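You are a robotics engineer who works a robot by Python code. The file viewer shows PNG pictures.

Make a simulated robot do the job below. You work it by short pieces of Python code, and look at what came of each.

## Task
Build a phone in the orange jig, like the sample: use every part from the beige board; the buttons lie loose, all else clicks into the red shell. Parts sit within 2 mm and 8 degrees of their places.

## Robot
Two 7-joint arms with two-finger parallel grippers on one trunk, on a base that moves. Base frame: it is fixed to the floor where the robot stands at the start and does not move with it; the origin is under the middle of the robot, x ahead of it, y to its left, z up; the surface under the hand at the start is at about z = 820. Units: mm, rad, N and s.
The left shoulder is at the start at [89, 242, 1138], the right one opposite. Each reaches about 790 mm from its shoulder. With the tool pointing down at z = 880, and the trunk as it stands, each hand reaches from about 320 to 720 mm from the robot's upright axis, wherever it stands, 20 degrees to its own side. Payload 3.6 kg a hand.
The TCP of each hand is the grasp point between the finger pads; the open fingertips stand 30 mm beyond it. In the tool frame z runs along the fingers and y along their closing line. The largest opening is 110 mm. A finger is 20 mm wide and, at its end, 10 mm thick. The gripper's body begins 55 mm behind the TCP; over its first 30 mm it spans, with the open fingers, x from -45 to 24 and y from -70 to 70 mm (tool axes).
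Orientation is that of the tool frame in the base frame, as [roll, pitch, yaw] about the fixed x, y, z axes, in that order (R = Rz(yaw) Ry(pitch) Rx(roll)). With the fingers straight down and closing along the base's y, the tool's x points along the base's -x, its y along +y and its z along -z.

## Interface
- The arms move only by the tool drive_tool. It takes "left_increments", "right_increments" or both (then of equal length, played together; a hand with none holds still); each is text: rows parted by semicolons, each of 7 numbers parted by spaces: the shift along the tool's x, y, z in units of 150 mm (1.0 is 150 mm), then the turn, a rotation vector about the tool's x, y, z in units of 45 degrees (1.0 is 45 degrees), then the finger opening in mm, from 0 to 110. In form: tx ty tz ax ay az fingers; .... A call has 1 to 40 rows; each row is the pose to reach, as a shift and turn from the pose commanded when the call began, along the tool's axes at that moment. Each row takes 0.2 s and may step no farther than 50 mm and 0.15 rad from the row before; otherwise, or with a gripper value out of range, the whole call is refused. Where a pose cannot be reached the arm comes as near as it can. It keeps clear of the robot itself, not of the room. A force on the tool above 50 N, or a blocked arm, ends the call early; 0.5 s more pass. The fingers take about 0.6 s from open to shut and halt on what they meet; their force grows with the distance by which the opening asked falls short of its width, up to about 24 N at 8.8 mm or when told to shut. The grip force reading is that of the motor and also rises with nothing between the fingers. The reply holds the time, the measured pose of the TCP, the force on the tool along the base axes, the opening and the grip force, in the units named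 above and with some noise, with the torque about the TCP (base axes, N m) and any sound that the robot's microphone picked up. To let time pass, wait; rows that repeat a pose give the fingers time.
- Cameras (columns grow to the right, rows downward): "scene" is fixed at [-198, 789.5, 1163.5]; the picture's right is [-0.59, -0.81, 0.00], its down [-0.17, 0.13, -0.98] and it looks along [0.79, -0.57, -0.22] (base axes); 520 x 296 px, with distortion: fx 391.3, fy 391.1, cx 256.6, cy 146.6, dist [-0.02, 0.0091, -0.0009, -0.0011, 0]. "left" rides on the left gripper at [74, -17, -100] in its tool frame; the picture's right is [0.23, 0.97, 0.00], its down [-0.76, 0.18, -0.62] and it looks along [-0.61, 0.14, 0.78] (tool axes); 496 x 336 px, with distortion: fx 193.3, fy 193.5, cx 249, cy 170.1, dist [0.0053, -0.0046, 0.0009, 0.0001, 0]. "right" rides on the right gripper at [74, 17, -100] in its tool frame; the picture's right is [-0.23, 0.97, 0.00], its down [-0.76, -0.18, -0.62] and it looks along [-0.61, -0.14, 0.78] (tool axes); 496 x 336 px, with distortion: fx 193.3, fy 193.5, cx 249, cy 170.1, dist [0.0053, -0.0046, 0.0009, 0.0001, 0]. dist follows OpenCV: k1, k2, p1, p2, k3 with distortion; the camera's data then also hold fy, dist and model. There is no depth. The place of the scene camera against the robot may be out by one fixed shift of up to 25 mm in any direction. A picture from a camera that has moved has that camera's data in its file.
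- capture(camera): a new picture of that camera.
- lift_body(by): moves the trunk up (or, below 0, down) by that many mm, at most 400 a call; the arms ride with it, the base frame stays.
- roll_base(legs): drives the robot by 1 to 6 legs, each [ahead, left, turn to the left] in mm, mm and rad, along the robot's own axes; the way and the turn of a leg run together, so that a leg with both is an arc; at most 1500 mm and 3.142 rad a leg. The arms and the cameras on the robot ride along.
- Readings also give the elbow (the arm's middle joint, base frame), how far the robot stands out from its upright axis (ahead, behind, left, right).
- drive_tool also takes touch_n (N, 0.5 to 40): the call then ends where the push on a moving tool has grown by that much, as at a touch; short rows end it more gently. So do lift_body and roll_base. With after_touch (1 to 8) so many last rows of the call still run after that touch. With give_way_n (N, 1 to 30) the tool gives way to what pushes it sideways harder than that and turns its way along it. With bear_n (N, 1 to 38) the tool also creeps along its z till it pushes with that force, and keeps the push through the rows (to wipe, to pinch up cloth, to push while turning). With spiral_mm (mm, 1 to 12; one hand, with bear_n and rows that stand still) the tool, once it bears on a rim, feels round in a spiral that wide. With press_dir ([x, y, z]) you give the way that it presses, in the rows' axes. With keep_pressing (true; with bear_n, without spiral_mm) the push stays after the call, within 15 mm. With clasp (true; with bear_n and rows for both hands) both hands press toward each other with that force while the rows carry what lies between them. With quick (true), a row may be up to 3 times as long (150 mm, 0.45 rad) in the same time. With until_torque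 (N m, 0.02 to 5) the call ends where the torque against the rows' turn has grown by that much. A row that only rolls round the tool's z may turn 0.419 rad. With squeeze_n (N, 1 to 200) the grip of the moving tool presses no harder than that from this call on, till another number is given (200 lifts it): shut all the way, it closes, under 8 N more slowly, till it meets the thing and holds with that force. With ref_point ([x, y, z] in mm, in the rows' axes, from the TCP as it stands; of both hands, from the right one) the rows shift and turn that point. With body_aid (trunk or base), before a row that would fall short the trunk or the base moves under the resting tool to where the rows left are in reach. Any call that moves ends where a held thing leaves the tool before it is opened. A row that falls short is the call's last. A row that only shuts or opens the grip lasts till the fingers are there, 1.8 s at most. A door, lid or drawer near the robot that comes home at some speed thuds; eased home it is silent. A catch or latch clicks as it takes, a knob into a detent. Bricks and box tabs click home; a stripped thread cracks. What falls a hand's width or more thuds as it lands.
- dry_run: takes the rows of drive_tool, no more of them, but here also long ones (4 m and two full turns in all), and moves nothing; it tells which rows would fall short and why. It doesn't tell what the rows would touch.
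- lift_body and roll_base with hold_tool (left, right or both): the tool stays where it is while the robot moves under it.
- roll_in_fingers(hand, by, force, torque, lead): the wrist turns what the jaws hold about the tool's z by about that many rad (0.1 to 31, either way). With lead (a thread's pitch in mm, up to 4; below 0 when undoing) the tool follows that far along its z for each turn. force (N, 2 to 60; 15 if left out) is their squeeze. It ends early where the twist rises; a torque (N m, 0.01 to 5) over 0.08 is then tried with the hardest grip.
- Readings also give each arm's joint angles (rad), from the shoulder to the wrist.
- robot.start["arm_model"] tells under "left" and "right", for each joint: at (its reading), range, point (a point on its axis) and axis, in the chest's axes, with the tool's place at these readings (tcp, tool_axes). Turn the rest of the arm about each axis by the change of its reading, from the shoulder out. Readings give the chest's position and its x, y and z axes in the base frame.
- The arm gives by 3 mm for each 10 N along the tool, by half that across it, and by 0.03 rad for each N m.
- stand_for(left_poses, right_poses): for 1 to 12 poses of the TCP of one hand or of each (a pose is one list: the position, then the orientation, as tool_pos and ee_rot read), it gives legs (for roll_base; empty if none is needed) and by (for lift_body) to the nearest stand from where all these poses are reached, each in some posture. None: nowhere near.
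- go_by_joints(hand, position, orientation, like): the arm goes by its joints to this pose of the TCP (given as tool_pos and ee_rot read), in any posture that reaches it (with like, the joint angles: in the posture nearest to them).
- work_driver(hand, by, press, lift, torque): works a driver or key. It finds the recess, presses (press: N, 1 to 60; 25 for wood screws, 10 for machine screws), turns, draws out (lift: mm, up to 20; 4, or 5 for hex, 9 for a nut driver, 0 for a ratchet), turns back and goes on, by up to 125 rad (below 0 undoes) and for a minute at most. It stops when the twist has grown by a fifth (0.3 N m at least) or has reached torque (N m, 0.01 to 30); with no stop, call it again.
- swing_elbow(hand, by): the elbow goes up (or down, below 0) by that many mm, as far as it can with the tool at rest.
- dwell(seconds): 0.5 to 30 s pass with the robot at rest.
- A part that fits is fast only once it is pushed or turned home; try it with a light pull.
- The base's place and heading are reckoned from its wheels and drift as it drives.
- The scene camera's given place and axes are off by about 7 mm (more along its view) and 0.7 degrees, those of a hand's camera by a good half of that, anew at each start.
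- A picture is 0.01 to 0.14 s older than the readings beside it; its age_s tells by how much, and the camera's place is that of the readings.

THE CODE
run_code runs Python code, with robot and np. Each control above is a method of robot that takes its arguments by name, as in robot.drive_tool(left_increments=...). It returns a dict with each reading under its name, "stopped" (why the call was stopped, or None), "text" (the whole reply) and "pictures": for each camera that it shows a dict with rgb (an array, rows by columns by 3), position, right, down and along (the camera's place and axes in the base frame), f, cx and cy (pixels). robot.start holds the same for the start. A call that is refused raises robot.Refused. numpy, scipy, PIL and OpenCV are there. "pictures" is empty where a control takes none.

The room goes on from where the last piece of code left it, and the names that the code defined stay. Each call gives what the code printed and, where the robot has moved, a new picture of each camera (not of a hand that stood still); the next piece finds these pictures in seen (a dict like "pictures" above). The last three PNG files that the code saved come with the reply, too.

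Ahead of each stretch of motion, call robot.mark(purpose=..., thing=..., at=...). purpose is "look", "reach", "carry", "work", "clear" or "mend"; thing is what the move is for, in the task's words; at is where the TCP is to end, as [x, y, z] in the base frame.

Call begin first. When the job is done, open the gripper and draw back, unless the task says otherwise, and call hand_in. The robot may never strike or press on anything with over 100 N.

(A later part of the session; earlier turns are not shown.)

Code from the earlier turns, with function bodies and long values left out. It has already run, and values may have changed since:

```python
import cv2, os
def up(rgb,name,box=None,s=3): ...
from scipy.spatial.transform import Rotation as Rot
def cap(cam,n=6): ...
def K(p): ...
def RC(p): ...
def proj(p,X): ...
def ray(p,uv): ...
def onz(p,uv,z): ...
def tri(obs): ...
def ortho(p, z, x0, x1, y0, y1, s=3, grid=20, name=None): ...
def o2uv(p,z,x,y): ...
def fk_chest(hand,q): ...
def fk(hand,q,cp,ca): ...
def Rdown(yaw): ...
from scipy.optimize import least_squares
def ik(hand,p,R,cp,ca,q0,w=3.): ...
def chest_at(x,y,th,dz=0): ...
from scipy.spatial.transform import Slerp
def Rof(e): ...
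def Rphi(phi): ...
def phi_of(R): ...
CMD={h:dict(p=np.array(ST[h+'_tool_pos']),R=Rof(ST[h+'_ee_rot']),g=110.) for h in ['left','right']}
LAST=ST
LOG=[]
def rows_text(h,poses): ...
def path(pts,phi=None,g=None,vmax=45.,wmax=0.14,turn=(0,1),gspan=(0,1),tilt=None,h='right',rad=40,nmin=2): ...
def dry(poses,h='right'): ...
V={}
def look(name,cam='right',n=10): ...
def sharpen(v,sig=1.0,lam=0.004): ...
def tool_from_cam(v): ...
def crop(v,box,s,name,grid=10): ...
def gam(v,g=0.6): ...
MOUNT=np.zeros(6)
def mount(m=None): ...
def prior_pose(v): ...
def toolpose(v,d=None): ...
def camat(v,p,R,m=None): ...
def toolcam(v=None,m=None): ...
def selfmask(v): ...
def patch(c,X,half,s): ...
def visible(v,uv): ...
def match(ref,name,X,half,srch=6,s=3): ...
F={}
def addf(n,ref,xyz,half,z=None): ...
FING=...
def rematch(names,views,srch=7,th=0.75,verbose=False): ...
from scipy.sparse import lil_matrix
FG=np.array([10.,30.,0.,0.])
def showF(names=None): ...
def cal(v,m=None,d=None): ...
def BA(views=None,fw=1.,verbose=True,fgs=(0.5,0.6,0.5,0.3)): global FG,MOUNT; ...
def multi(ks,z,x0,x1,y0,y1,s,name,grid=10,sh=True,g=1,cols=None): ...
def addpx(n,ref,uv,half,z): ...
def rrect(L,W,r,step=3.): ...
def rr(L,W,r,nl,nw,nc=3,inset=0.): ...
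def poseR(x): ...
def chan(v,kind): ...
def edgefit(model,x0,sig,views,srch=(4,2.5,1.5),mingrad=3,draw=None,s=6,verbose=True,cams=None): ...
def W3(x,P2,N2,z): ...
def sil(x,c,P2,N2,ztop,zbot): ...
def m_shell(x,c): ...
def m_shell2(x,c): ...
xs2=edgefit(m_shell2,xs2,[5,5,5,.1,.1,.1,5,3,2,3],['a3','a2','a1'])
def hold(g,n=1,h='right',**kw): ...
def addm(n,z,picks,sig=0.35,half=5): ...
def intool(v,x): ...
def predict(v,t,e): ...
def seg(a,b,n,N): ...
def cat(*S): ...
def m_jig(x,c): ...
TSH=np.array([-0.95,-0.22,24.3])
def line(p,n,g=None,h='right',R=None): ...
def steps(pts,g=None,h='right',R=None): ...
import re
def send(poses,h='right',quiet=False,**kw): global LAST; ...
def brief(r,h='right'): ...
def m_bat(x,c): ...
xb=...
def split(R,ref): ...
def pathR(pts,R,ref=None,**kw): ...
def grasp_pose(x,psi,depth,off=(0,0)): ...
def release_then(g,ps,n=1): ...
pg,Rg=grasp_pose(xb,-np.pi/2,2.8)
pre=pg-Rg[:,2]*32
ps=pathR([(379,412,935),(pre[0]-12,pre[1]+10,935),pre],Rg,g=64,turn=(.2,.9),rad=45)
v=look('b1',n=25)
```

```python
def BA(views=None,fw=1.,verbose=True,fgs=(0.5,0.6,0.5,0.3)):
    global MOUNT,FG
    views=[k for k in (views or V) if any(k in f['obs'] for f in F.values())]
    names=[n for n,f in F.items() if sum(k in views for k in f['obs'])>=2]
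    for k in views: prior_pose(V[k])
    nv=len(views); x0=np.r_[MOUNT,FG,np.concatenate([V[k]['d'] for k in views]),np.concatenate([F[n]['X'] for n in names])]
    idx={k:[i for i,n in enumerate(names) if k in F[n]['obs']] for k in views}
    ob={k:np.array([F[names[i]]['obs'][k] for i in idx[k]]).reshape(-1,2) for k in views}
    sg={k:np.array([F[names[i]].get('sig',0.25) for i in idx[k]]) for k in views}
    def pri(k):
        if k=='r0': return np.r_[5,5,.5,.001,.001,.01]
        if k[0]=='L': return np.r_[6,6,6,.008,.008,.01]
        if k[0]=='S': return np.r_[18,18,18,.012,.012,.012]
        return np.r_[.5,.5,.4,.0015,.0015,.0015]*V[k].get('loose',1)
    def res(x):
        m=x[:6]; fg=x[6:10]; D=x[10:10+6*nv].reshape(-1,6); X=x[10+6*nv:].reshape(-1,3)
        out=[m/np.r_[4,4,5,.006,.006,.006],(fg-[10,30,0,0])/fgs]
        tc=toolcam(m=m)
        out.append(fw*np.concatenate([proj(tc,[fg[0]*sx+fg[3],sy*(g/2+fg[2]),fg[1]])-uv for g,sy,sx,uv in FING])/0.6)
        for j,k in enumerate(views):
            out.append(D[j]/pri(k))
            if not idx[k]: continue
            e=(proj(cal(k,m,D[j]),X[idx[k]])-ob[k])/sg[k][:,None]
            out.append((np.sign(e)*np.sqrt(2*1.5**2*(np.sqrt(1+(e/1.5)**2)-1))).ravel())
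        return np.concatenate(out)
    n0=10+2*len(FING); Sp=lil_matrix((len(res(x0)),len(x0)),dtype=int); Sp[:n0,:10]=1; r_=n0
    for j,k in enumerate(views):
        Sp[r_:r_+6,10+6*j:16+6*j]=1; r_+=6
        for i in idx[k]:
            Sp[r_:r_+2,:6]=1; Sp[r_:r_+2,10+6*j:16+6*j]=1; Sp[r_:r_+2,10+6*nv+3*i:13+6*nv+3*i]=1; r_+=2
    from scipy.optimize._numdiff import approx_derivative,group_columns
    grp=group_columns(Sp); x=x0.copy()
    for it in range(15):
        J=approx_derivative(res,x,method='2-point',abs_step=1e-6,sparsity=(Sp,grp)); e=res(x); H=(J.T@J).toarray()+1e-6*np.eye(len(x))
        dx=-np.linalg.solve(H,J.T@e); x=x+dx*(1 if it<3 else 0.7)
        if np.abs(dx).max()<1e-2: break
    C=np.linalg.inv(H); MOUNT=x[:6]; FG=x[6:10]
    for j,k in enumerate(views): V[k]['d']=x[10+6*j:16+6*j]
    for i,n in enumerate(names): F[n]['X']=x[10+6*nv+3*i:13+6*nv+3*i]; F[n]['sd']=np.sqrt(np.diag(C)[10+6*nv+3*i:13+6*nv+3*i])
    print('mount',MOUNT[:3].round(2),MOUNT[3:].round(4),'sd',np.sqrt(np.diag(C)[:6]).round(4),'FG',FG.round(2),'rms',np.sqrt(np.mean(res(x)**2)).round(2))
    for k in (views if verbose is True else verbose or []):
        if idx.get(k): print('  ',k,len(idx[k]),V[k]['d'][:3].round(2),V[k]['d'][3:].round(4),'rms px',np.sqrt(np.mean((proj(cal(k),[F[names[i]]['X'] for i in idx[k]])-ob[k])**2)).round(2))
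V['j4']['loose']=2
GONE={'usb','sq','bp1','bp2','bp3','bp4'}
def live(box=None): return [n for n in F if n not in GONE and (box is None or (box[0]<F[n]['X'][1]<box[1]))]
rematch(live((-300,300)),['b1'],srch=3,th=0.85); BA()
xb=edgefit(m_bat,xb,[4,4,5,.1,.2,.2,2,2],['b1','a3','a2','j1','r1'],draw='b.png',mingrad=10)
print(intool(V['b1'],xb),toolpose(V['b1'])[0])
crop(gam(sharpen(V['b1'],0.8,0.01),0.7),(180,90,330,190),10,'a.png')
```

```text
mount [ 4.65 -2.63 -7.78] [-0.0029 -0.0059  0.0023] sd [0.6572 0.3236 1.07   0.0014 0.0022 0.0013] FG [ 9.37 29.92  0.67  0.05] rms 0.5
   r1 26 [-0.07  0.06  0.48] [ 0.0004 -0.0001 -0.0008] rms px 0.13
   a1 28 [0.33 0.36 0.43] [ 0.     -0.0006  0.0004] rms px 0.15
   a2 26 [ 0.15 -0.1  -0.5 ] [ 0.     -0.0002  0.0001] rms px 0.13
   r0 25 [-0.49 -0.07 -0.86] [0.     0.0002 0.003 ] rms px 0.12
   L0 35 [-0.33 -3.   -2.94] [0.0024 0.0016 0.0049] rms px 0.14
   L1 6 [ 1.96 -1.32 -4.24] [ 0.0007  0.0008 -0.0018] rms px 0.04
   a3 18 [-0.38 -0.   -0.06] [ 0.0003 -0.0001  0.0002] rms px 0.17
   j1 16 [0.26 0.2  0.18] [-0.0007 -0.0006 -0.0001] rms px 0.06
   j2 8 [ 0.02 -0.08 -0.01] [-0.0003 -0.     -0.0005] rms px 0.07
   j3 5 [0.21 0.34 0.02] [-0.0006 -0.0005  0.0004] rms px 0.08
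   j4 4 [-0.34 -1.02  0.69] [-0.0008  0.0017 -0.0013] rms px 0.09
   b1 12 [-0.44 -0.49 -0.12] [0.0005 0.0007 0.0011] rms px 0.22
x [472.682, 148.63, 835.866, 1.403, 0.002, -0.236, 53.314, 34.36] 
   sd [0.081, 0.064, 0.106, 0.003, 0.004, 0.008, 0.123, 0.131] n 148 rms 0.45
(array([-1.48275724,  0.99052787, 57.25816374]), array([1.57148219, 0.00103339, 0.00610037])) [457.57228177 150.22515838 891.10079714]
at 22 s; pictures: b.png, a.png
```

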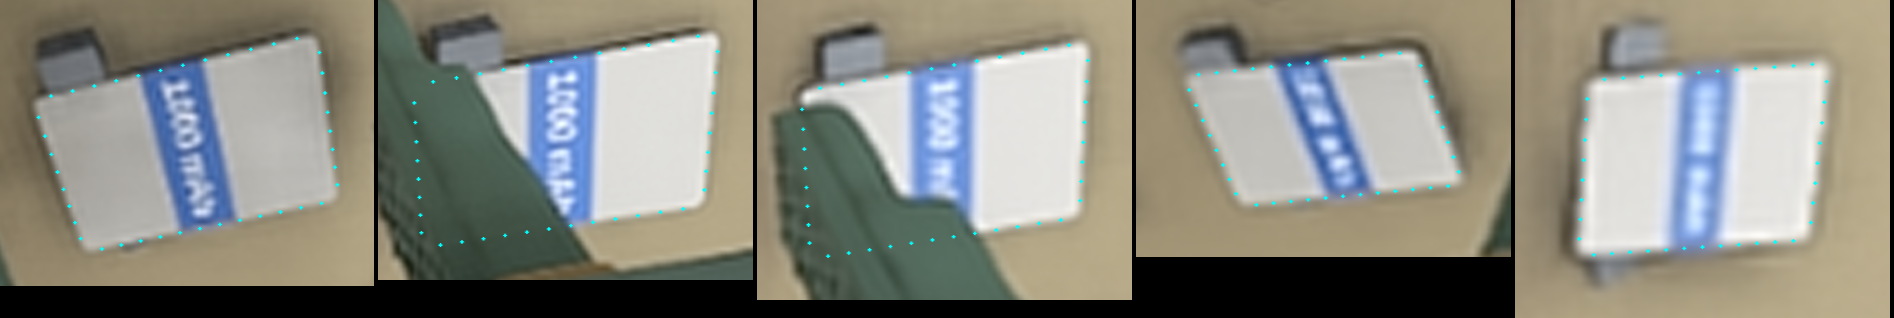

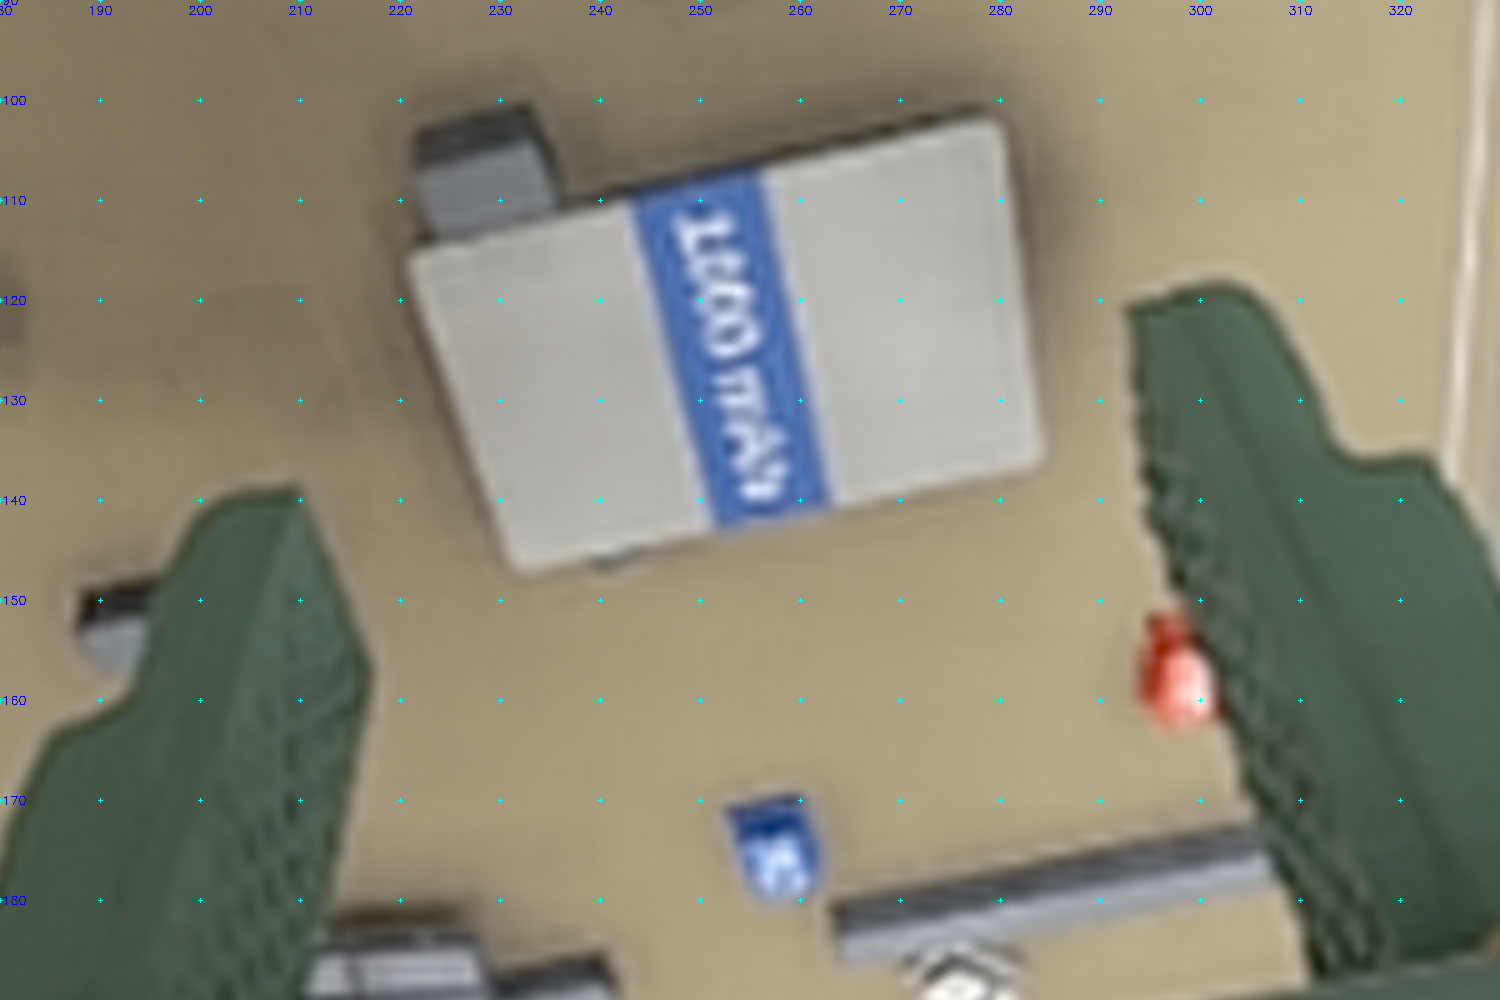

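```python
def resect(k,names=None,srch=3,th=0.85,verbose=True,loose=1):
    names=live() if names is None else names
    names=[n for n in names if len(F[n]['obs'])>=2]
    prior_pose(V[k])
    for it in range(2):
        for n in names:
            f=F[n]; c=cal(k); 
            uv=proj(c,f['X'])
            if not(0<uv[0]<496 and 0<uv[1]<230): continue
            # reference: the earlier view that looks most alike
            d=f['X']-c['position']; best=None
            for kk in f['obs']:
                if kk==k or V[kk]['cam']!='right' or kk=='r0': continue
                dd=f['X']-cal(kk)['position']; sc=np.linalg.norm(d/np.linalg.norm(d)-dd/np.linalg.norm(dd))+0.3*max(0,np.log(np.linalg.norm(dd)/np.linalg.norm(d)))
                if best is None or sc<best[0]: best=(sc,kk)
            if best is None: continue
            X=onz(cal(best[1]),f['obs'][best[1]],f['X'][2]); m=match(best[1],k,X,f['half'],srch)
            if m is not None and m[1]>th: f['obs'][k]=m[0]
            else: f['obs'].pop(k,None)
        ns=[n for n in names if k in F[n]['obs']]
        if not ns: print('no features'); return
        X=np.array([F[n]['X'] for n in ns]); U=np.array([F[n]['obs'][k] for n in ns])
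        def res(d):
            e=(proj(cal(k,None,d),X)-U).ravel()/0.3
            return np.r_[np.sign(e)*np.sqrt(1.5**2*np.log1p((e/1.5)**2)),d/np.r_[.5,.5,.4,.0015,.0015,.0015]/loose]
        V[k]['d']=least_squares(res,np.zeros(6),x_scale=[1,1,1,.003,.003,.003]).x
    if verbose: print('resect',k,len(ns),V[k]['d'][:3].round(2),V[k]['d'][3:].round(4),'rms',np.sqrt(np.mean((proj(cal(k),X)-U)**2)).round(2),'tool',toolpose(V[k])[0].round(2))
def tmove(d): c=CMD['right']; return c['p']+c['R']@np.array(d,float)
robot.mark(purpose="reach",thing="battery",at=[466,150,862])
tgt=tmove([-1.3,0.8,29.5])
r=send([(CMD['right']['p']+(tgt-CMD['right']['p'])*f,CMD['right']['R'],61) for f in (.35,.7,.92,1)])
v=look('b2',n=20); resect('b2',live((-300,300)))
x=edgefit(m_bat,xb,[1,1,.5,.02,.01,.01,.1,.1],['b2'],mingrad=10,draw='a.png'); print(intool(v,x),intool(v,xb))
```

```text
t=22.7 pos [465.6, 149.1, 863.4] cmd [467.1 150.5 864.6] phi -9.7 zaxis [ 0.2368 -0.0429] F [0.5, 0.3, -0.4] M [-0.04, -0.01, 0.0] open 60.6 grip 0.1 q [1.92, 0.61, -2.07, 2.12, -2.35, 1.44, -1.69]
resect b2 11 [0.89 0.39 0.14] [0.0006 0.001  0.0011] rms 0.4 tool [466.16 149.49 863.27]
x [472.73, 148.483, 835.849, 1.403, 0.001, -0.235, 53.315, 34.354] 
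   sd [0.351, 0.354, 0.398, 0.009, 0.009, 0.007, 0.1, 0.094] n 23 rms 0.44
(array([ 0.10780424,  0.14451595, 28.21363977]), array([ 1.56981367, -0.00029156,  0.00696983])) (array([ 0.17363844,  0.28219038, 28.17940073]), array([1.57092401, 0.00034939, 0.00579047]))
at 23 s; pictures: scene, right, a.png
```

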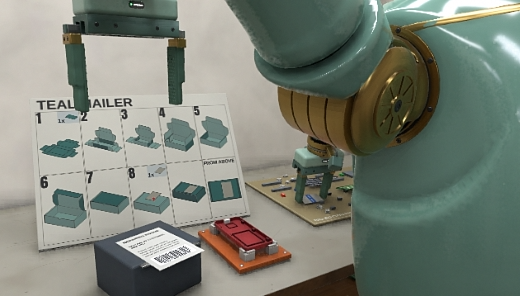

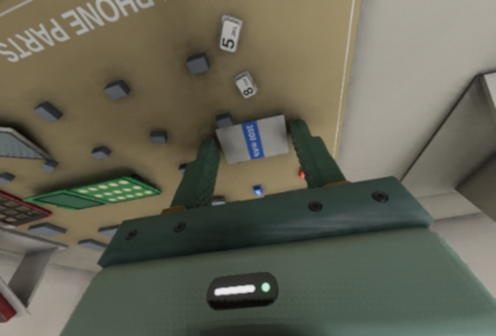

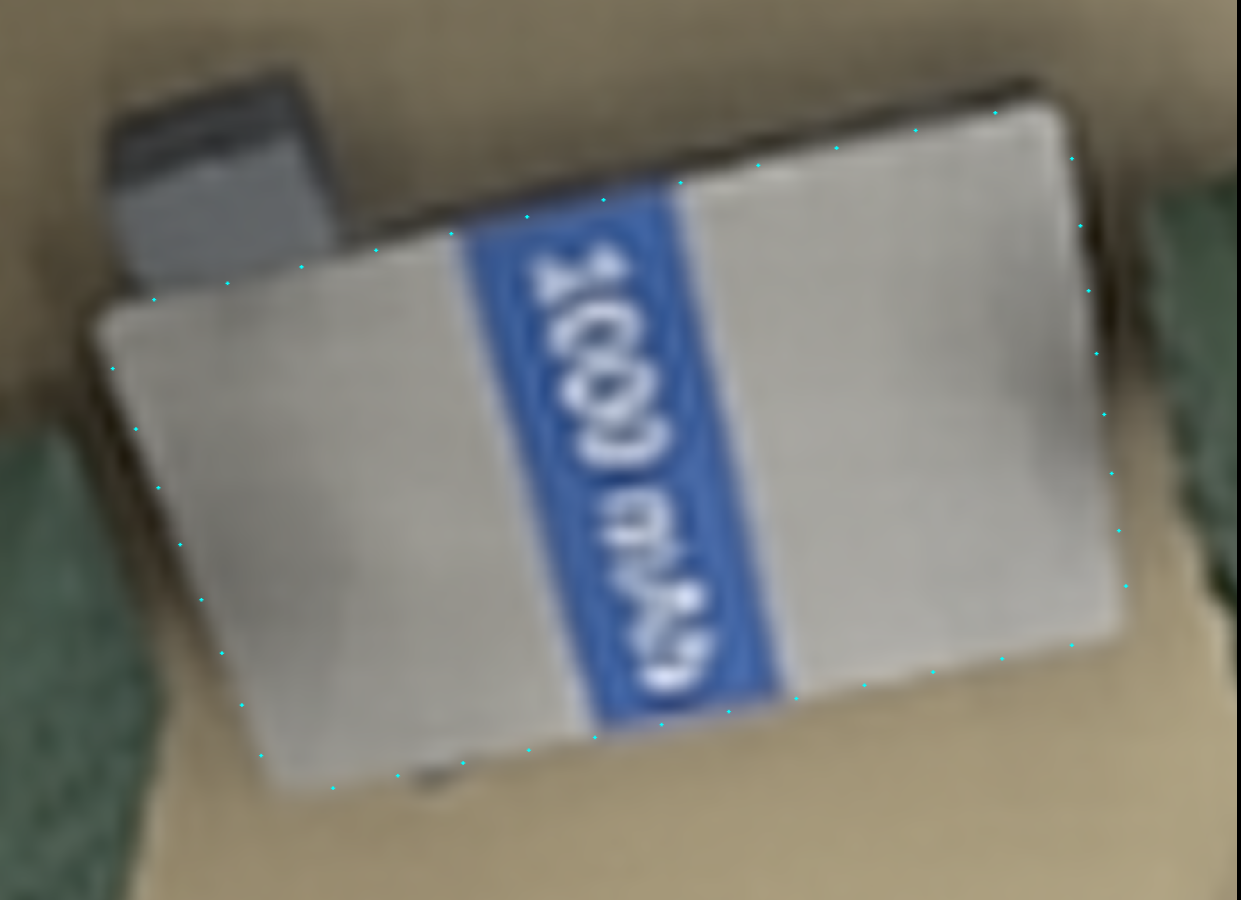

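```python
tgt=tmove([0,0,1.3]); c=CMD['right']
r=send([(tgt,c['R'],58),(tgt,c['R'],0)],squeeze_n=16)
r=hold(0) if r['right_grasp_force']<8 else r
v=look('b3',n=20); resect('b3',live((-300,300)))
x=edgefit(m_bat,xb,[1,1,.5,.02,.03,.03,.1,.1],['b3'],mingrad=10); print(intool(v,x),intool(v,xb))
crop(gam(sharpen(v,0.8,0.01),0.7),(190,100,320,180),11,'a.png')
# pocket places in the shell frame
def m_pock(x,c):
    out=[]
    for (cx,L,W) in ((x[6],x[7],x[8]),(x[9],x[10],x[11])):
        P2,N2=rr(L,W,1.5,10 if L>30 else 4,8 if L>30 else 4,0); out.append((*W3(x,P2+[cx,0],N2,x[12]),'r','v'))
    return out
x=edgefit(m_pock,np.r_[xs2[:4],0,0,-22.5,54.5,36,42.3,18,18,-5],[1e-3]*6+[2,2,2,2,2,2,3],['a3','a2','a1','r1'],srch=(2.5,1.5,1.2),draw='b.png',mingrad=2)
```

```text
t=23.4 pos [467.7, 151.1, 862.7] cmd [467.4 150.4 863.3] phi -9.7 zaxis [ 0.2349 -0.0426] F [1.1, -0.7, 1.3] M [0.01, 0.01, -0.02] open 52.2 grip 13.3 q [1.92, 0.61, -2.07, 2.12, -2.34, 1.44, -1.69]
resect b3 11 [ 0.36 -0.61  0.53] [-0.0002  0.0009  0.0005] rms 0.49 tool [467.56 149.45 862.44]
x [472.743, 148.22, 835.848, 1.41, -0.008, -0.227, 53.312, 34.355] 
   sd [0.415, 0.238, 0.444, 0.014, 0.016, 0.01, 0.1, 0.099] n 22 rms 0.53
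(array([ 1.1721528 , -0.26519029, 27.09296098]), array([ 1.57514197, -0.01300925,  0.01333572])) (array([ 1.29280067,  0.12940404, 27.04329838]), array([ 1.57128628, -0.0013958 ,  0.00461437]))
x [432.751, 76.801, 841.552, -0.134, 0.0, 0.0, -22.23, 54.663, 35.615, 41.636, 17.563, 17.721, -5.257] 
   sd [0.001, 0.001, 0.001, 0.001, 0.001, 0.001, 0.059, 0.085, 0.086, 0.109, 0.147, 0.137, 0.16] n 176 rms 0.56
at 23 s; pictures: scene, right, a.png, b.png
```

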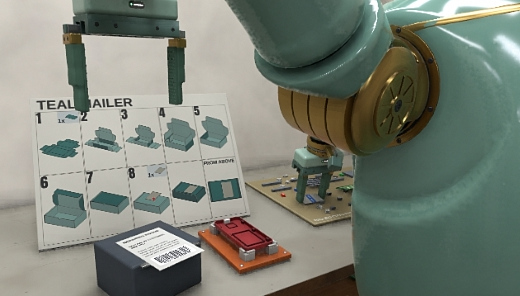

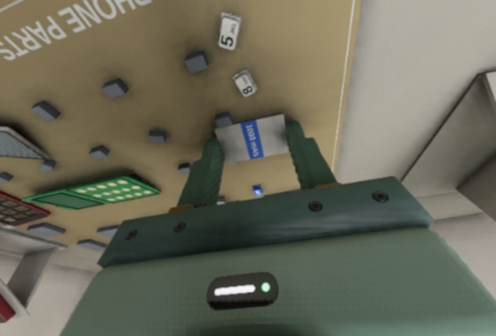

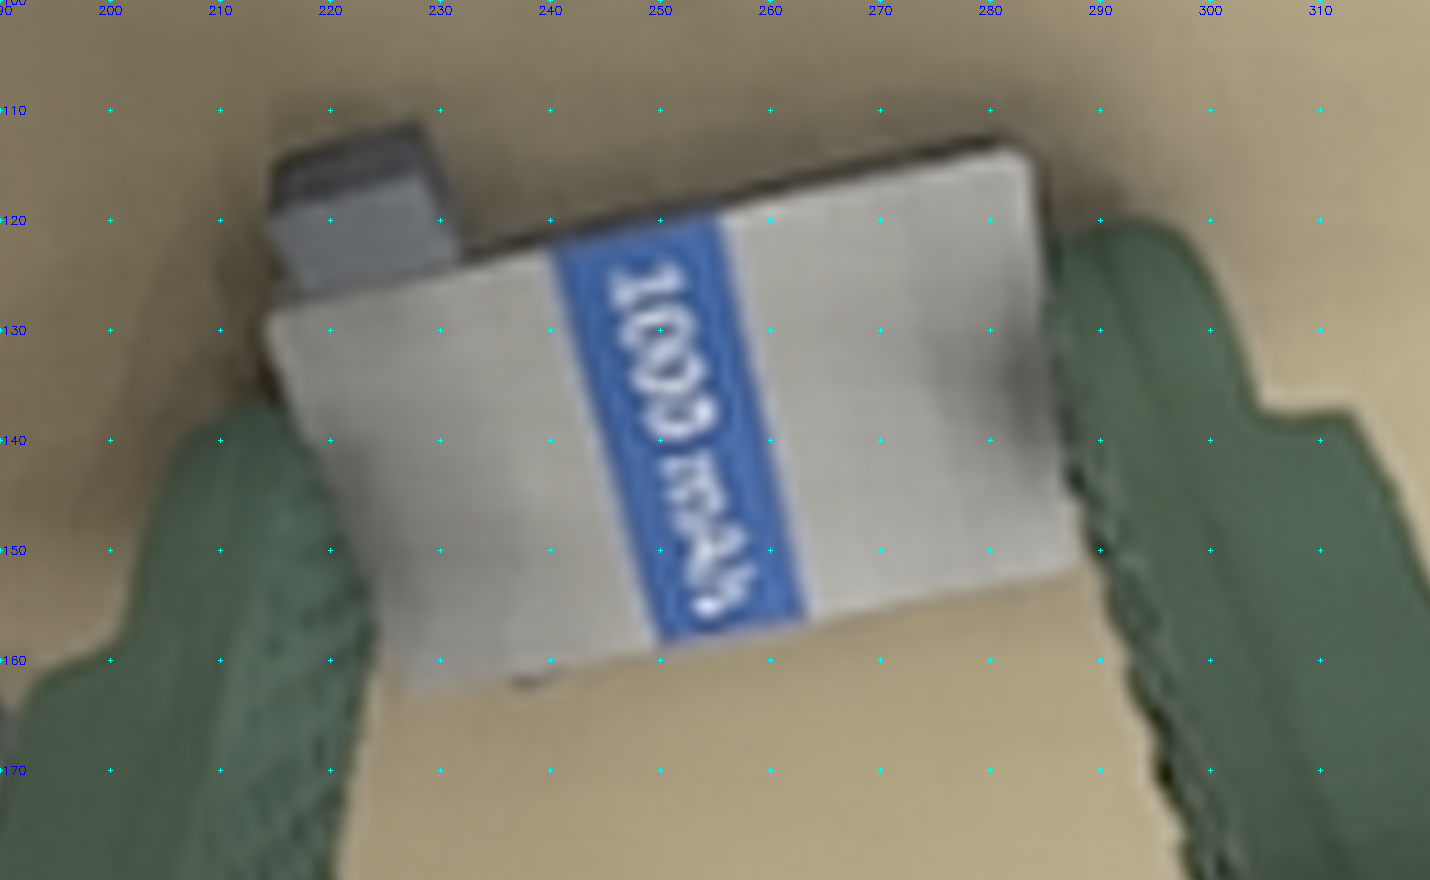

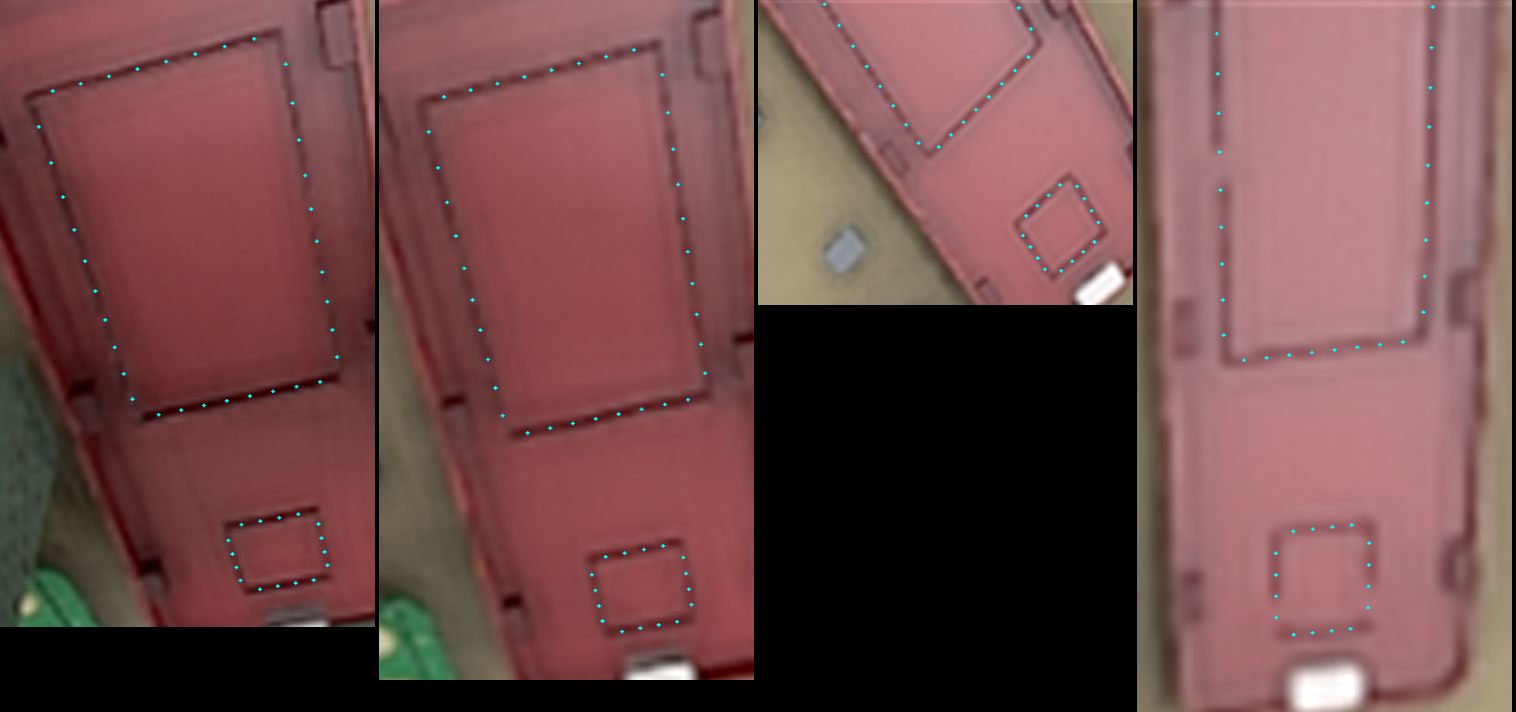

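```python
TB=np.array([1.2,-0.1,27.1])
SH=np.array([381.2,410.4,853.3,-0.071,0,0])   # shell rim centre
def sh2w(a,b=0,z=0,S=None):
    S=SH if S is None else S; return S[:3]+poseR(S)@np.array([a,b,z])
ph=SH[3]-np.pi/2; Rt=Rphi(ph); tgt=sh2w(-21.8,0,20)-Rt@TB; print(tgt)
robot.mark(purpose="carry",thing="battery",at=tgt.round().tolist())
p0=tmove([0,0,-35])
ps=path([p0,(p0[0]-15,p0[1]+30,935),(tgt[0],tgt[1],935),tgt],phi=ph,turn=(.12,.88),rad=35)
print(len(ps),dry(ps)); r=send(ps); v=look('b4',n=25)
up(sharpen(v,0.8,0.01)['rgb'],'a.png',(100,0,450,220),4.3)
ortho(gam(sharpen(cal(v),0.8,0.01),0.7),848,295,465,360,470,6,grid=10,name='b.png')
```

```text
[359.46954344 410.74242921 900.4       ]
15 every row is in reach
t=26.8 pos [358.6, 409.2, 900.3] cmd [359.5 410.7 900.4] phi -94.2 zaxis [ 0.0035 -0.0013] F [-0.6, 0.6, 0.1] M [0.01, 0.0, -0.04] open 52.2 grip 13.1 q [1.68, -0.13, -1.66, 1.61, -2.22, 1.81, -0.21]
at 27 s; pictures: scene, right, a.png, b.png
```

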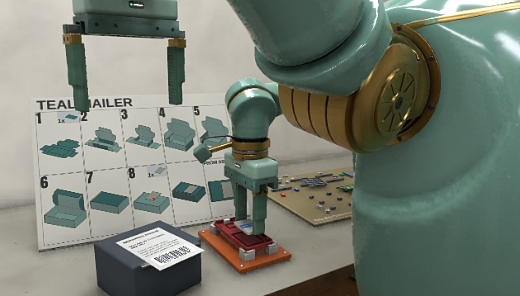

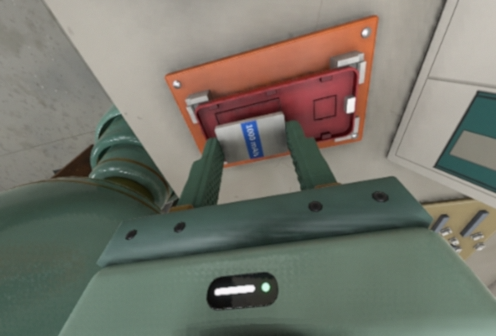

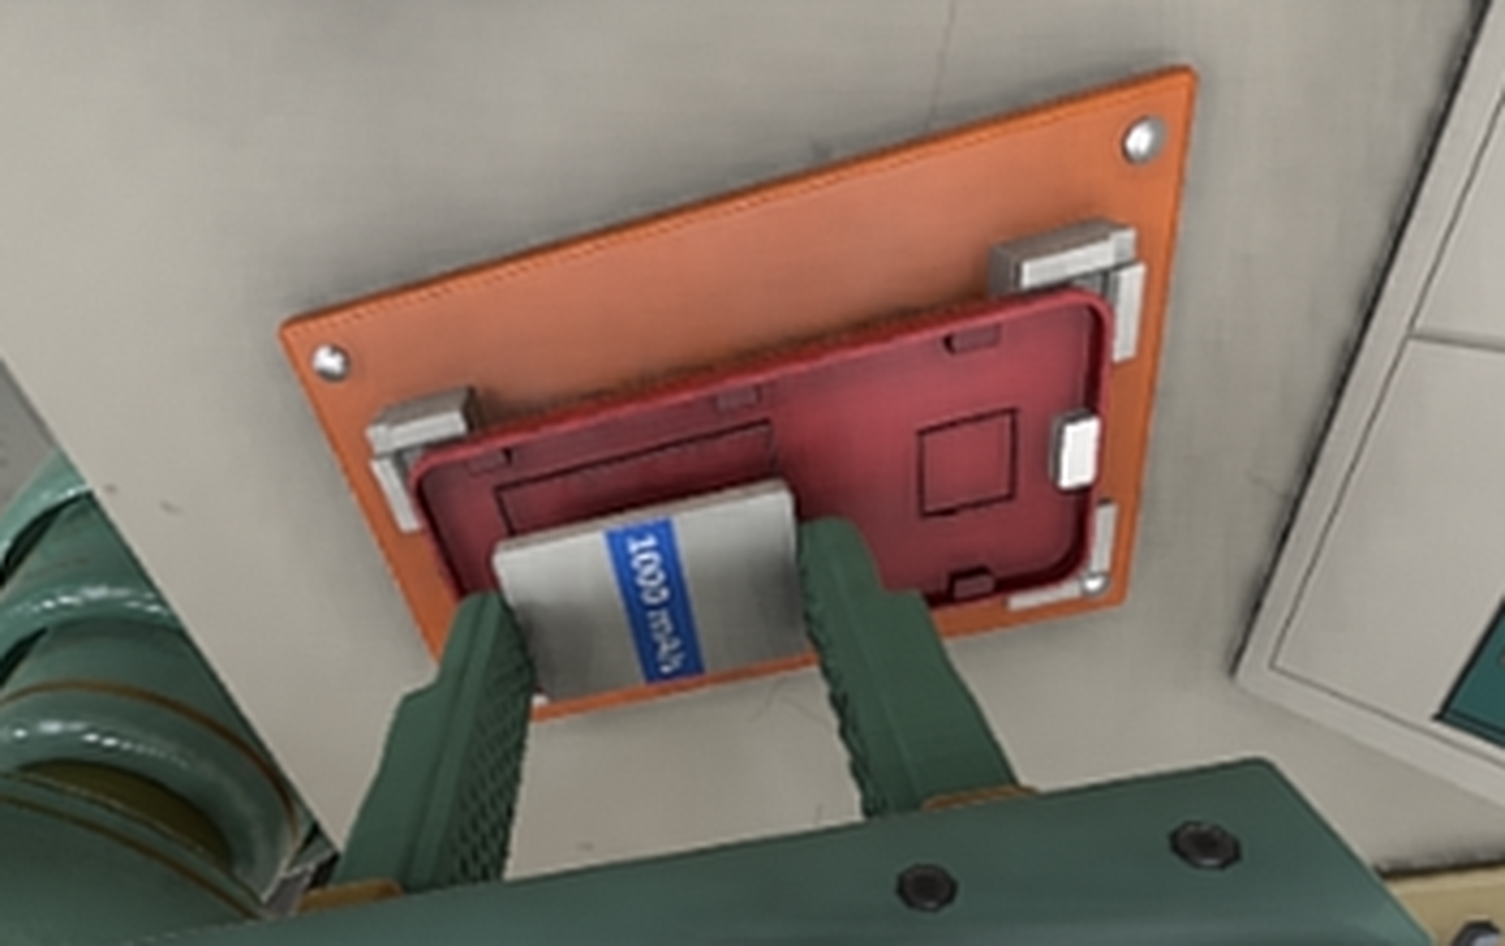

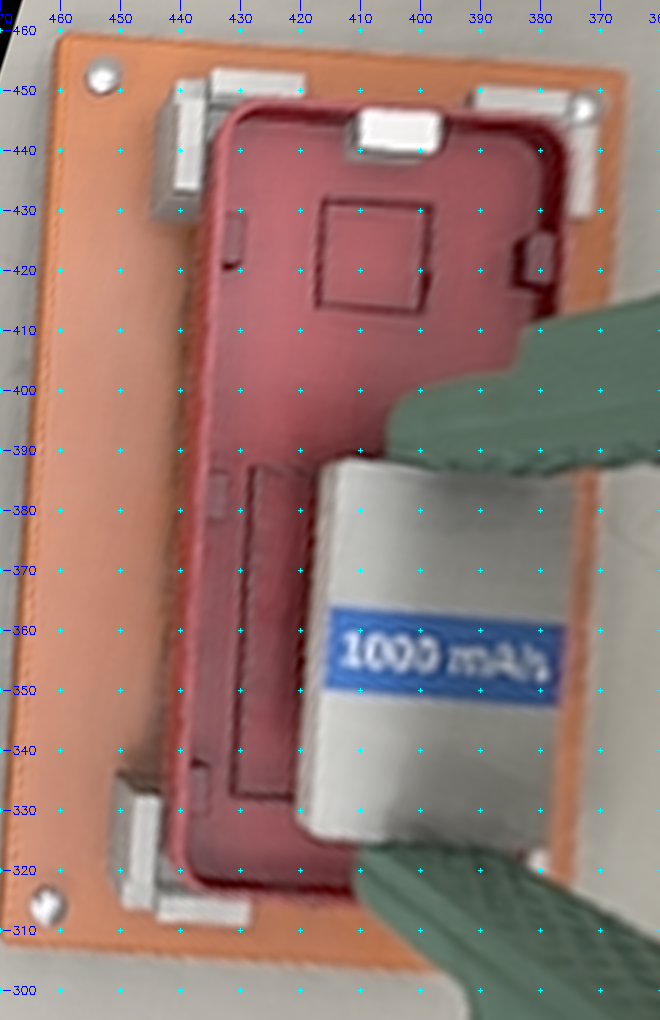

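```python
def screwfit(k,X,rad=3.3):
    """centre of a screw head: the patch that is not orange"""
    c=cal(k); im,uv=patch(c,X,6,8); o=np.clip((im[...,0]-im[...,2])/(im.sum(-1)+1e-6),0,1); bg=np.median(np.r_[o[0],o[-1],o[:,0],o[:,-1]])
    w=np.clip(1-o/bg-0.25,0,0.5); n=o.shape[0]; yy,xx=np.mgrid[:n,:n]-(n-1)/2; ci=cj=0
    for it in range(5):
        ww=w*(np.hypot(yy-ci,xx-cj)<4.6*8); ci=(ww*yy).sum()/ww.sum(); cj=(ww*xx).sum()/ww.sum()
    return proj(c,X+[-ci/8,-cj/8,0])
for k,ns in dict(j2=['sc1','sc2'],j3=['sc1','sc2'],j4=['sc1','sc2'],b4=['sc1','sc3']).items():
    for n in ns:
        X=F[n]['X'].copy(); X[2]=831.5
        if n=='sc3': X[:2]=onz(cal('b4'),proj(cal('b4'),[452.3,453,848]),831.5)[:2]
        F[n]['obs'][k]=screwfit(k,X); print(k,n,onz(cal(k),F[n]['obs'][k],831.5).round(1))
BA(); showF(['sc1','sc2','sc3','t1','t2','b1'])
def heldmask(v,P):
    m=selfmask(v).copy(); cv2.fillConvexPoly(m,cv2.convexHull(proj(toolcam(),P).astype(np.int32)),1); return m
def box(c,h): return np.array([[c[0]+a*h[0],c[1]+b*h[1],c[2]+d*h[2]] for a in(-1,1) for b in(-1,1) for d in(-1,1)])
v=V['b4']; v.pop('mask',None); m0=selfmask(v).copy()
x=edgefit(m_bat,np.r_[predict(v,TB,[np.pi/2,0,0]),53.3,34.35],[1,1,.3,.02,.02,.02,.1,.1],['b4'],mingrad=6,srch=(1.5,1.2)); print(intool(v,x)); xbh=x
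v['mask']=heldmask(v,box(TB+[0,0,2],(18.5,27.5,3)))
xp=edgefit(m_pock,np.r_[SH,-21.9,54.6,35.6,42,17.6,17.7,-5.3],[2,2,.01,.02,1e-4,1e-4,.3,.3,.3,.3,.3,.3,.3],['b4'],srch=(2.5,1.5,1.2),draw='b.png',mingrad=2)
print('pocket centre',sh2w(xp[6],0,0,xp),'battery',xbh[:4])
```

```text
j2 sc1 [306.3 460.4 831.5]
j2 sc2 [301.9 371.5 831.5]
j3 sc1 [306.3 460.1 831.5]
j3 sc2 [302.  371.3 831.5]
j4 sc1 [306.6 460.1 831.5]
j4 sc2 [302.1 371.3 831.5]
b4 sc1 [307.  459.6 831.5]
b4 sc3 [460.1 449.3 831.5]
mount [ 4.06 -2.73 -7.  ] [-0.0028 -0.005   0.0028] sd [0.4909 0.2922 0.8557 0.0013 0.002  0.0012] FG [ 9.33 29.97  0.41  0.04] rms 0.52
   r1 26 [-0.02 -0.03  0.46] [ 0.0002 -0.0002 -0.0009] rms px 0.13
   a1 28 [0.44 0.39 0.37] [-0.0001 -0.0007  0.0001] rms px 0.15
   a2 26 [ 0.01 -0.12 -0.51] [-0.     -0.0002  0.0001] rms px 0.15
   r0 25 [-0.4  -0.24 -0.9 ] [0.     0.0002 0.0029] rms px 0.13
   L0 35 [-0.12 -3.27 -3.42] [0.003  0.0016 0.0046] rms px 0.17
   L1 6 [ 1.47 -2.53 -4.85] [0.0007 0.0012 0.0034] rms px 0.09
   a3 18 [-0.57 -0.02 -0.11] [ 0.0004 -0.0001  0.0003] rms px 0.17
   j1 16 [0.22 0.29 0.23] [-0.0009 -0.0007 -0.0002] rms px 0.07
   j2 8 [ 0.16 -0.28 -0.12] [-0.0004 -0.0003 -0.0008] rms px 0.1
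   j3 6 [ 0.36  0.3  -0.  ] [-0.0007 -0.0006 -0.0001] rms px 0.08
   j4 5 [-0.39 -1.01  0.7 ] [-0.0008  0.0017 -0.0012] rms px 0.08
   b1 12 [-0.77 -0.44 -0.23] [0.0004 0.0005 0.001 ] rms px 0.23
   b2 11 [ 0.55  0.46 -0.06] [0.0005 0.0003 0.0008] rms px 0.07
   b3 11 [-0.04 -0.54  0.43] [0.0001 0.0004 0.0003] rms px 0.11
   b4 2 [-0.25  0.28 -0.01] [ 0.0002  0.0002 -0.    ] rms px 0.08
sc1 [307.  459.8 831.7] [0.5 0.4 1.3] ['L0', 'L1', 'j2', 'j3', 'j4', 'b4']
sc2 [302.5 371.7 832.1] [0.5 0.6 1.8] ['L0', 'L1', 'j2', 'j3', 'j4']
sc3 [459.4 449.2 831.2] [0.6 0.5 1.3] ['L0', 'j1', 'b4']
t1 [376.4 141.6 826. ] [0.5 0.3 0.9] ['a2', 'L0', 'j1', 'j2', 'j3']
t2 [382.3 175.5 826.1] [0.5 0.3 0.9] ['a2', 'L0', 'j1', 'j2', 'j3', 'j4']
b1 [433.8  25.5 833.2] [0.5 0.4 0.9] ['a1', 'r0', 'r1', 'a2', 'b2', 'b3']
x [359.006, 409.981, 872.585, -0.077, 0.001, 0.009, 53.3, 34.339] 
   sd [0.997, 0.19, 0.292, 0.009, 0.017, 0.009, 0.1, 0.097] n 17 rms 0.51
(array([ 1.14357441, -0.1006784 , 27.12309588]), array([1.56653033, 0.00412436, 0.00895646]))
x [379.9, 410.567, 853.3, -0.063, -0.0, -0.0, -21.802, 54.301, 35.605, 41.873, 17.488, 17.632, -5.47] 
   sd [0.229, 0.16, 0.01, 0.003, 0.0, 0.0, 0.232, 0.217, 0.274, 0.231, 0.157, 0.164, 0.278] n 30 rms 0.4
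pocket centre [358.14103049 411.93934805 853.29981049] battery [359.00609171 409.9809089  872.58504604  -0.07728645]
at 27 s; pictures: b.png
```

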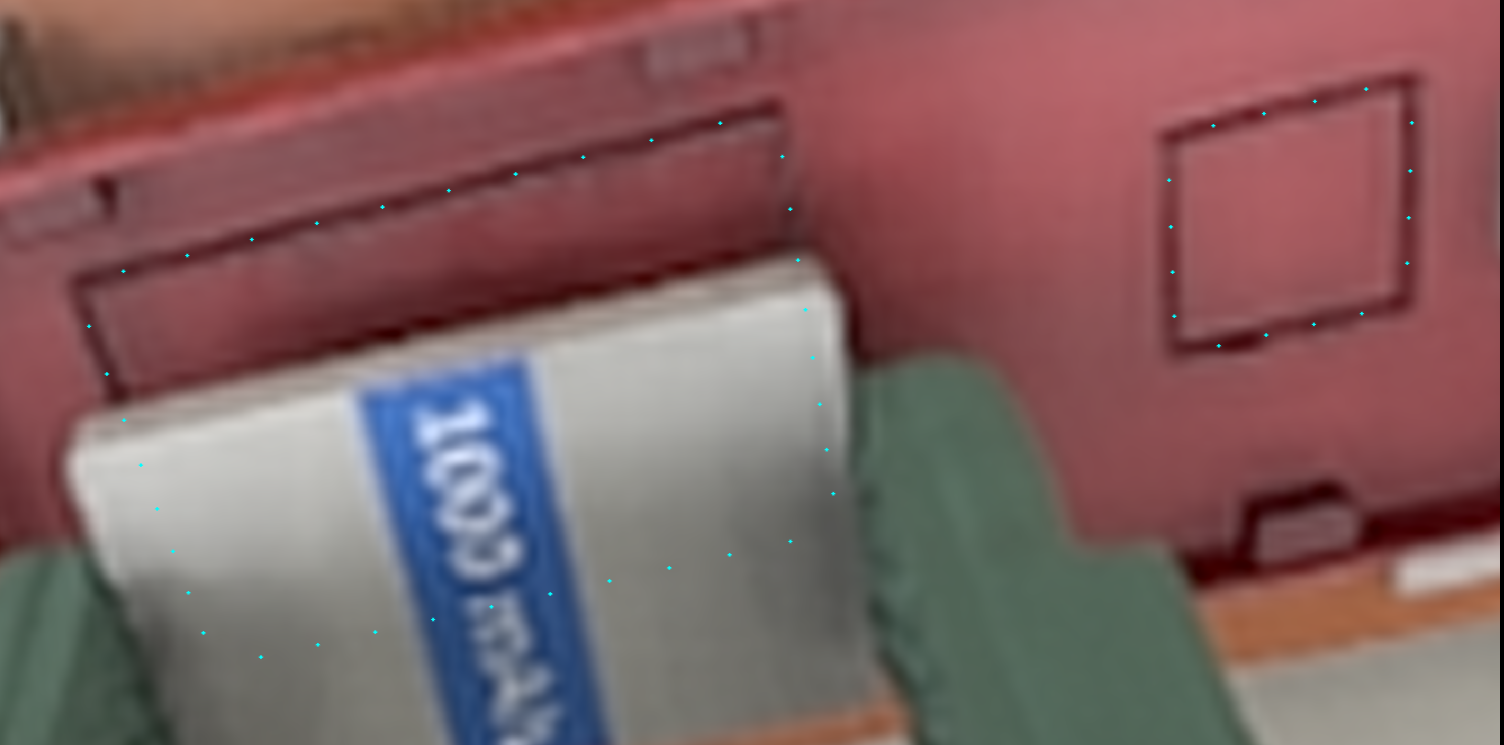

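```python
def shift(d,dphi=0,fr=(.4,.75,1),g=None):
    c=CMD['right']; c['phi_t']=c['phi']+dphi
    return [(c['p']+np.array(d,float)*np.array([min(1,f*1.5),min(1,f*1.5),f]),Rot.from_euler('z',dphi*min(1,f*1.5)).as_matrix()@c['R'],c['g'] if g is None else g) for f in fr]
def jigloc(k,names=('sc1','sc2','sc3','sc4'),loose=1):
    prior_pose(V[k]); ns=[]
    for n in names:
        if len(F[n]['obs'])<2: continue
        im,uv=patch(cal(k),F[n]['X'],5,2)
        if visible(V[k],uv): F[n]['obs'][k]=screwfit(k,F[n]['X']); ns.append(n)
    X=np.array([F[n]['X'] for n in ns]); U=np.array([F[n]['obs'][k] for n in ns])
    f=lambda d: np.r_[(proj(cal(k,None,d),X)-U).ravel()/0.2,d/np.r_[.5,.5,.4,.0015,.0015,.0015]/loose]
    V[k]['d']=least_squares(f,np.zeros(6),x_scale=[1,1,1,.003,.003,.003]).x
    print('jigloc',ns,V[k]['d'][:3].round(2),V[k]['d'][3:].round(4),'res',(proj(cal(k),X)-U).round(2).tolist(),'tool',toolpose(V[k])[0].round(2))
robot.mark(purpose="carry",thing="battery",at=[358.5,412,877])
r=send(shift([-0.6,1.3,-17.5],0.009)); v=look('b5',n=25); jigloc('b5',['sc1','sc3'])
v['mask']=heldmask(v,box(TB+[0,0,2],(18.5,27.5,3)))
print(predict(v,TB,[np.pi/2-0.003,0,0]))
xp=edgefit(m_pock,np.r_[SH-[0,0,.7,0,0,0],-21.9,54.6,35.6,42,17.6,17.7,-5.3],[2,2,.01,.02,1e-4,1e-4,.3,.3,.3,.3,.3,.3,.3],['b5'],srch=(2.5,1.5,1.2),mingrad=2)
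print('pocket centre',sh2w(xp[6],0,0,xp))
crop(gam(sharpen(v,0.8,0.01),0.7),(185,75,395,185),7,'a.png')
```

```text
t=27.7 pos [359.5, 411.2, 884.2] cmd [358.9 412.  882.9] phi -93.7 zaxis [ 0.0005 -0.002 ] F [0.5, 0.3, -0.7] M [-0.01, 0.0, 0.0] open 52.2 grip 13.0 q [1.63, -0.14, -1.67, 1.59, -2.27, 1.81, -0.22]
jigloc ['sc1', 'sc3'] [-0.34 -0.    0.42] [0.0003 0.0001 0.0002] res [[-0.1, 0.06], [0.06, 0.01]] tool [359.08 410.82 883.93]
[359.08282099 411.97857526 856.82994502  -0.06706838  -0.0012244   -0.0016959 ]
x [379.847, 410.593, 852.6, -0.065, 0.0, 0.0, -21.9, 54.6, 35.6, 41.969, 17.577, 17.608, -5.326] 
   sd [0.321, 0.522, 0.01, 0.012, 0.0, 0.0, 0.3, 0.3, 0.3, 0.297, 0.148, 0.161, 0.295] n 16 rms 0.22
pocket centre [357.99328401 412.01266227 852.59997466]
at 28 s; pictures: scene, right, a.png
```

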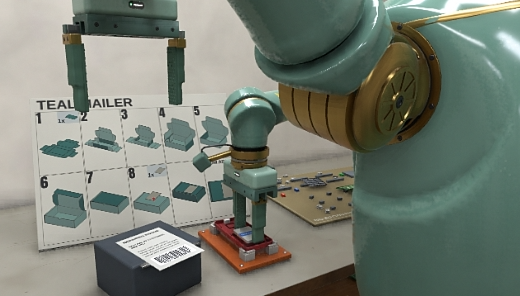

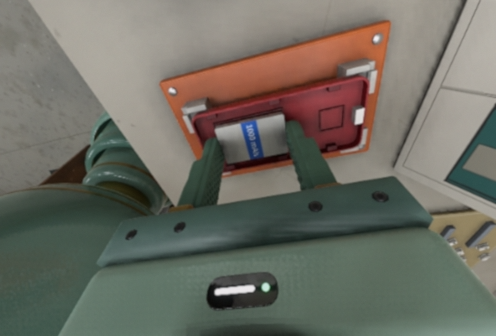

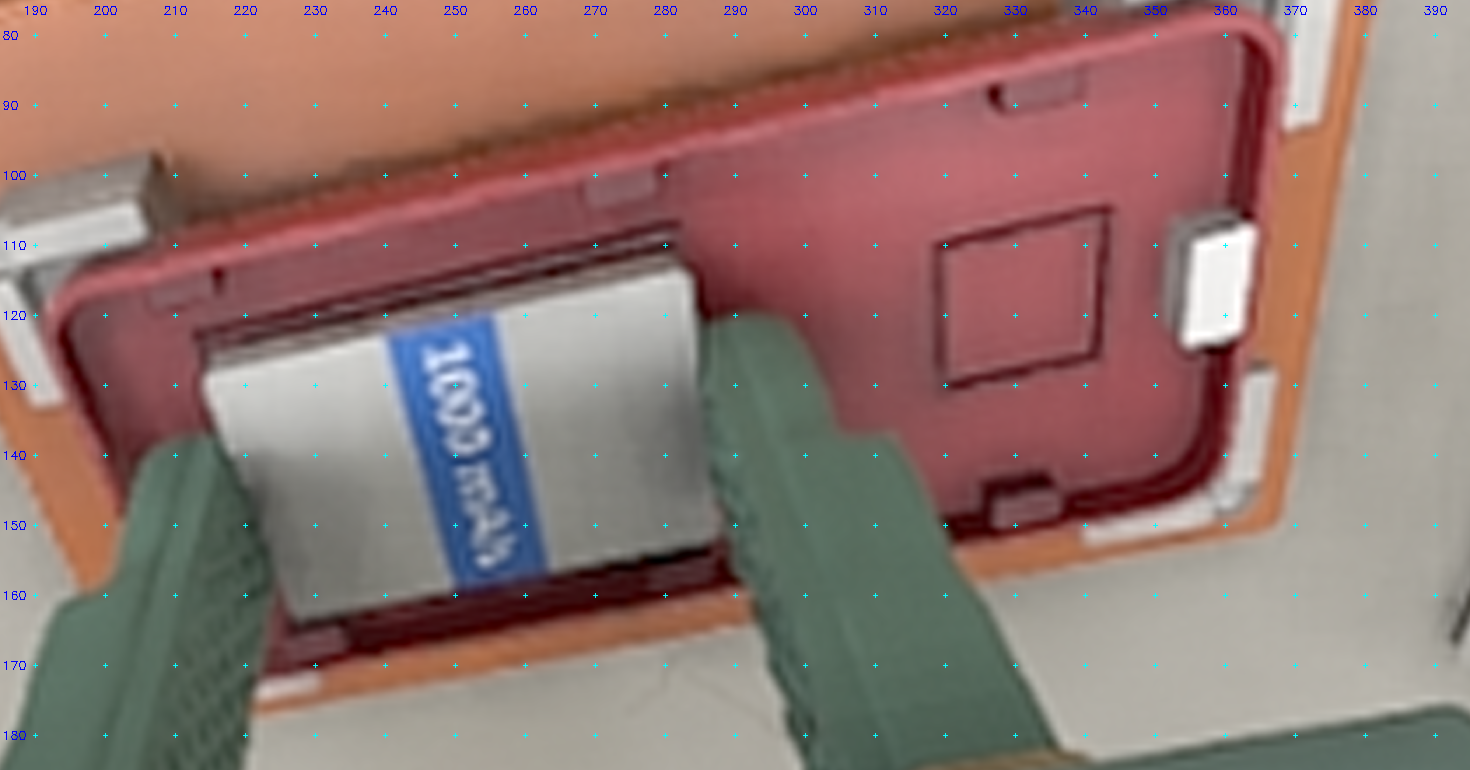

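```python
p=CMD['right']['p']+[-0.8,-0.4,0]
r=send(steps([(p[0],p[1],z) for z in np.arange(881.5,870,-1.0)]),touch_n=5); v=look('b6',n=25); jigloc('b6',['sc1','sc3'],loose=2)
print(predict(v,TB,[np.pi/2-0.003,0,0]))
crop(gam(sharpen(v,0.8,0.01),0.7),(185,75,395,185),7,'a.png')
```

```text
t=29.4 pos [358.5, 412.5, 880.5] cmd [358.1 411.6 880.5] phi -93.7 zaxis [ 0.0005 -0.002 ] F [0.7, -0.2, 2.4] M [-0.01, 0.04, 0.01] open 52.2 grip 13.1 q [1.63, -0.14, -1.67, 1.59, -2.27, 1.8, -0.22]
    ["stopped in row 6 (right hand): the force on the tool changed by as much as was asked; the commanded pose now lies on the row's line, as far along as the tool got"]
jigloc ['sc1', 'sc3'] [-0.29 -0.96  0.35] [-0.0002  0.0001  0.    ] res [[-0.01, 0.02], [0.01, 0.01]] tool [358.25 411.38 881.01]
[358.22726876 412.53523336 853.90572882  -0.06645764  -0.00018451  -0.00173315]
at 29 s; pictures: scene, right, a.png
```

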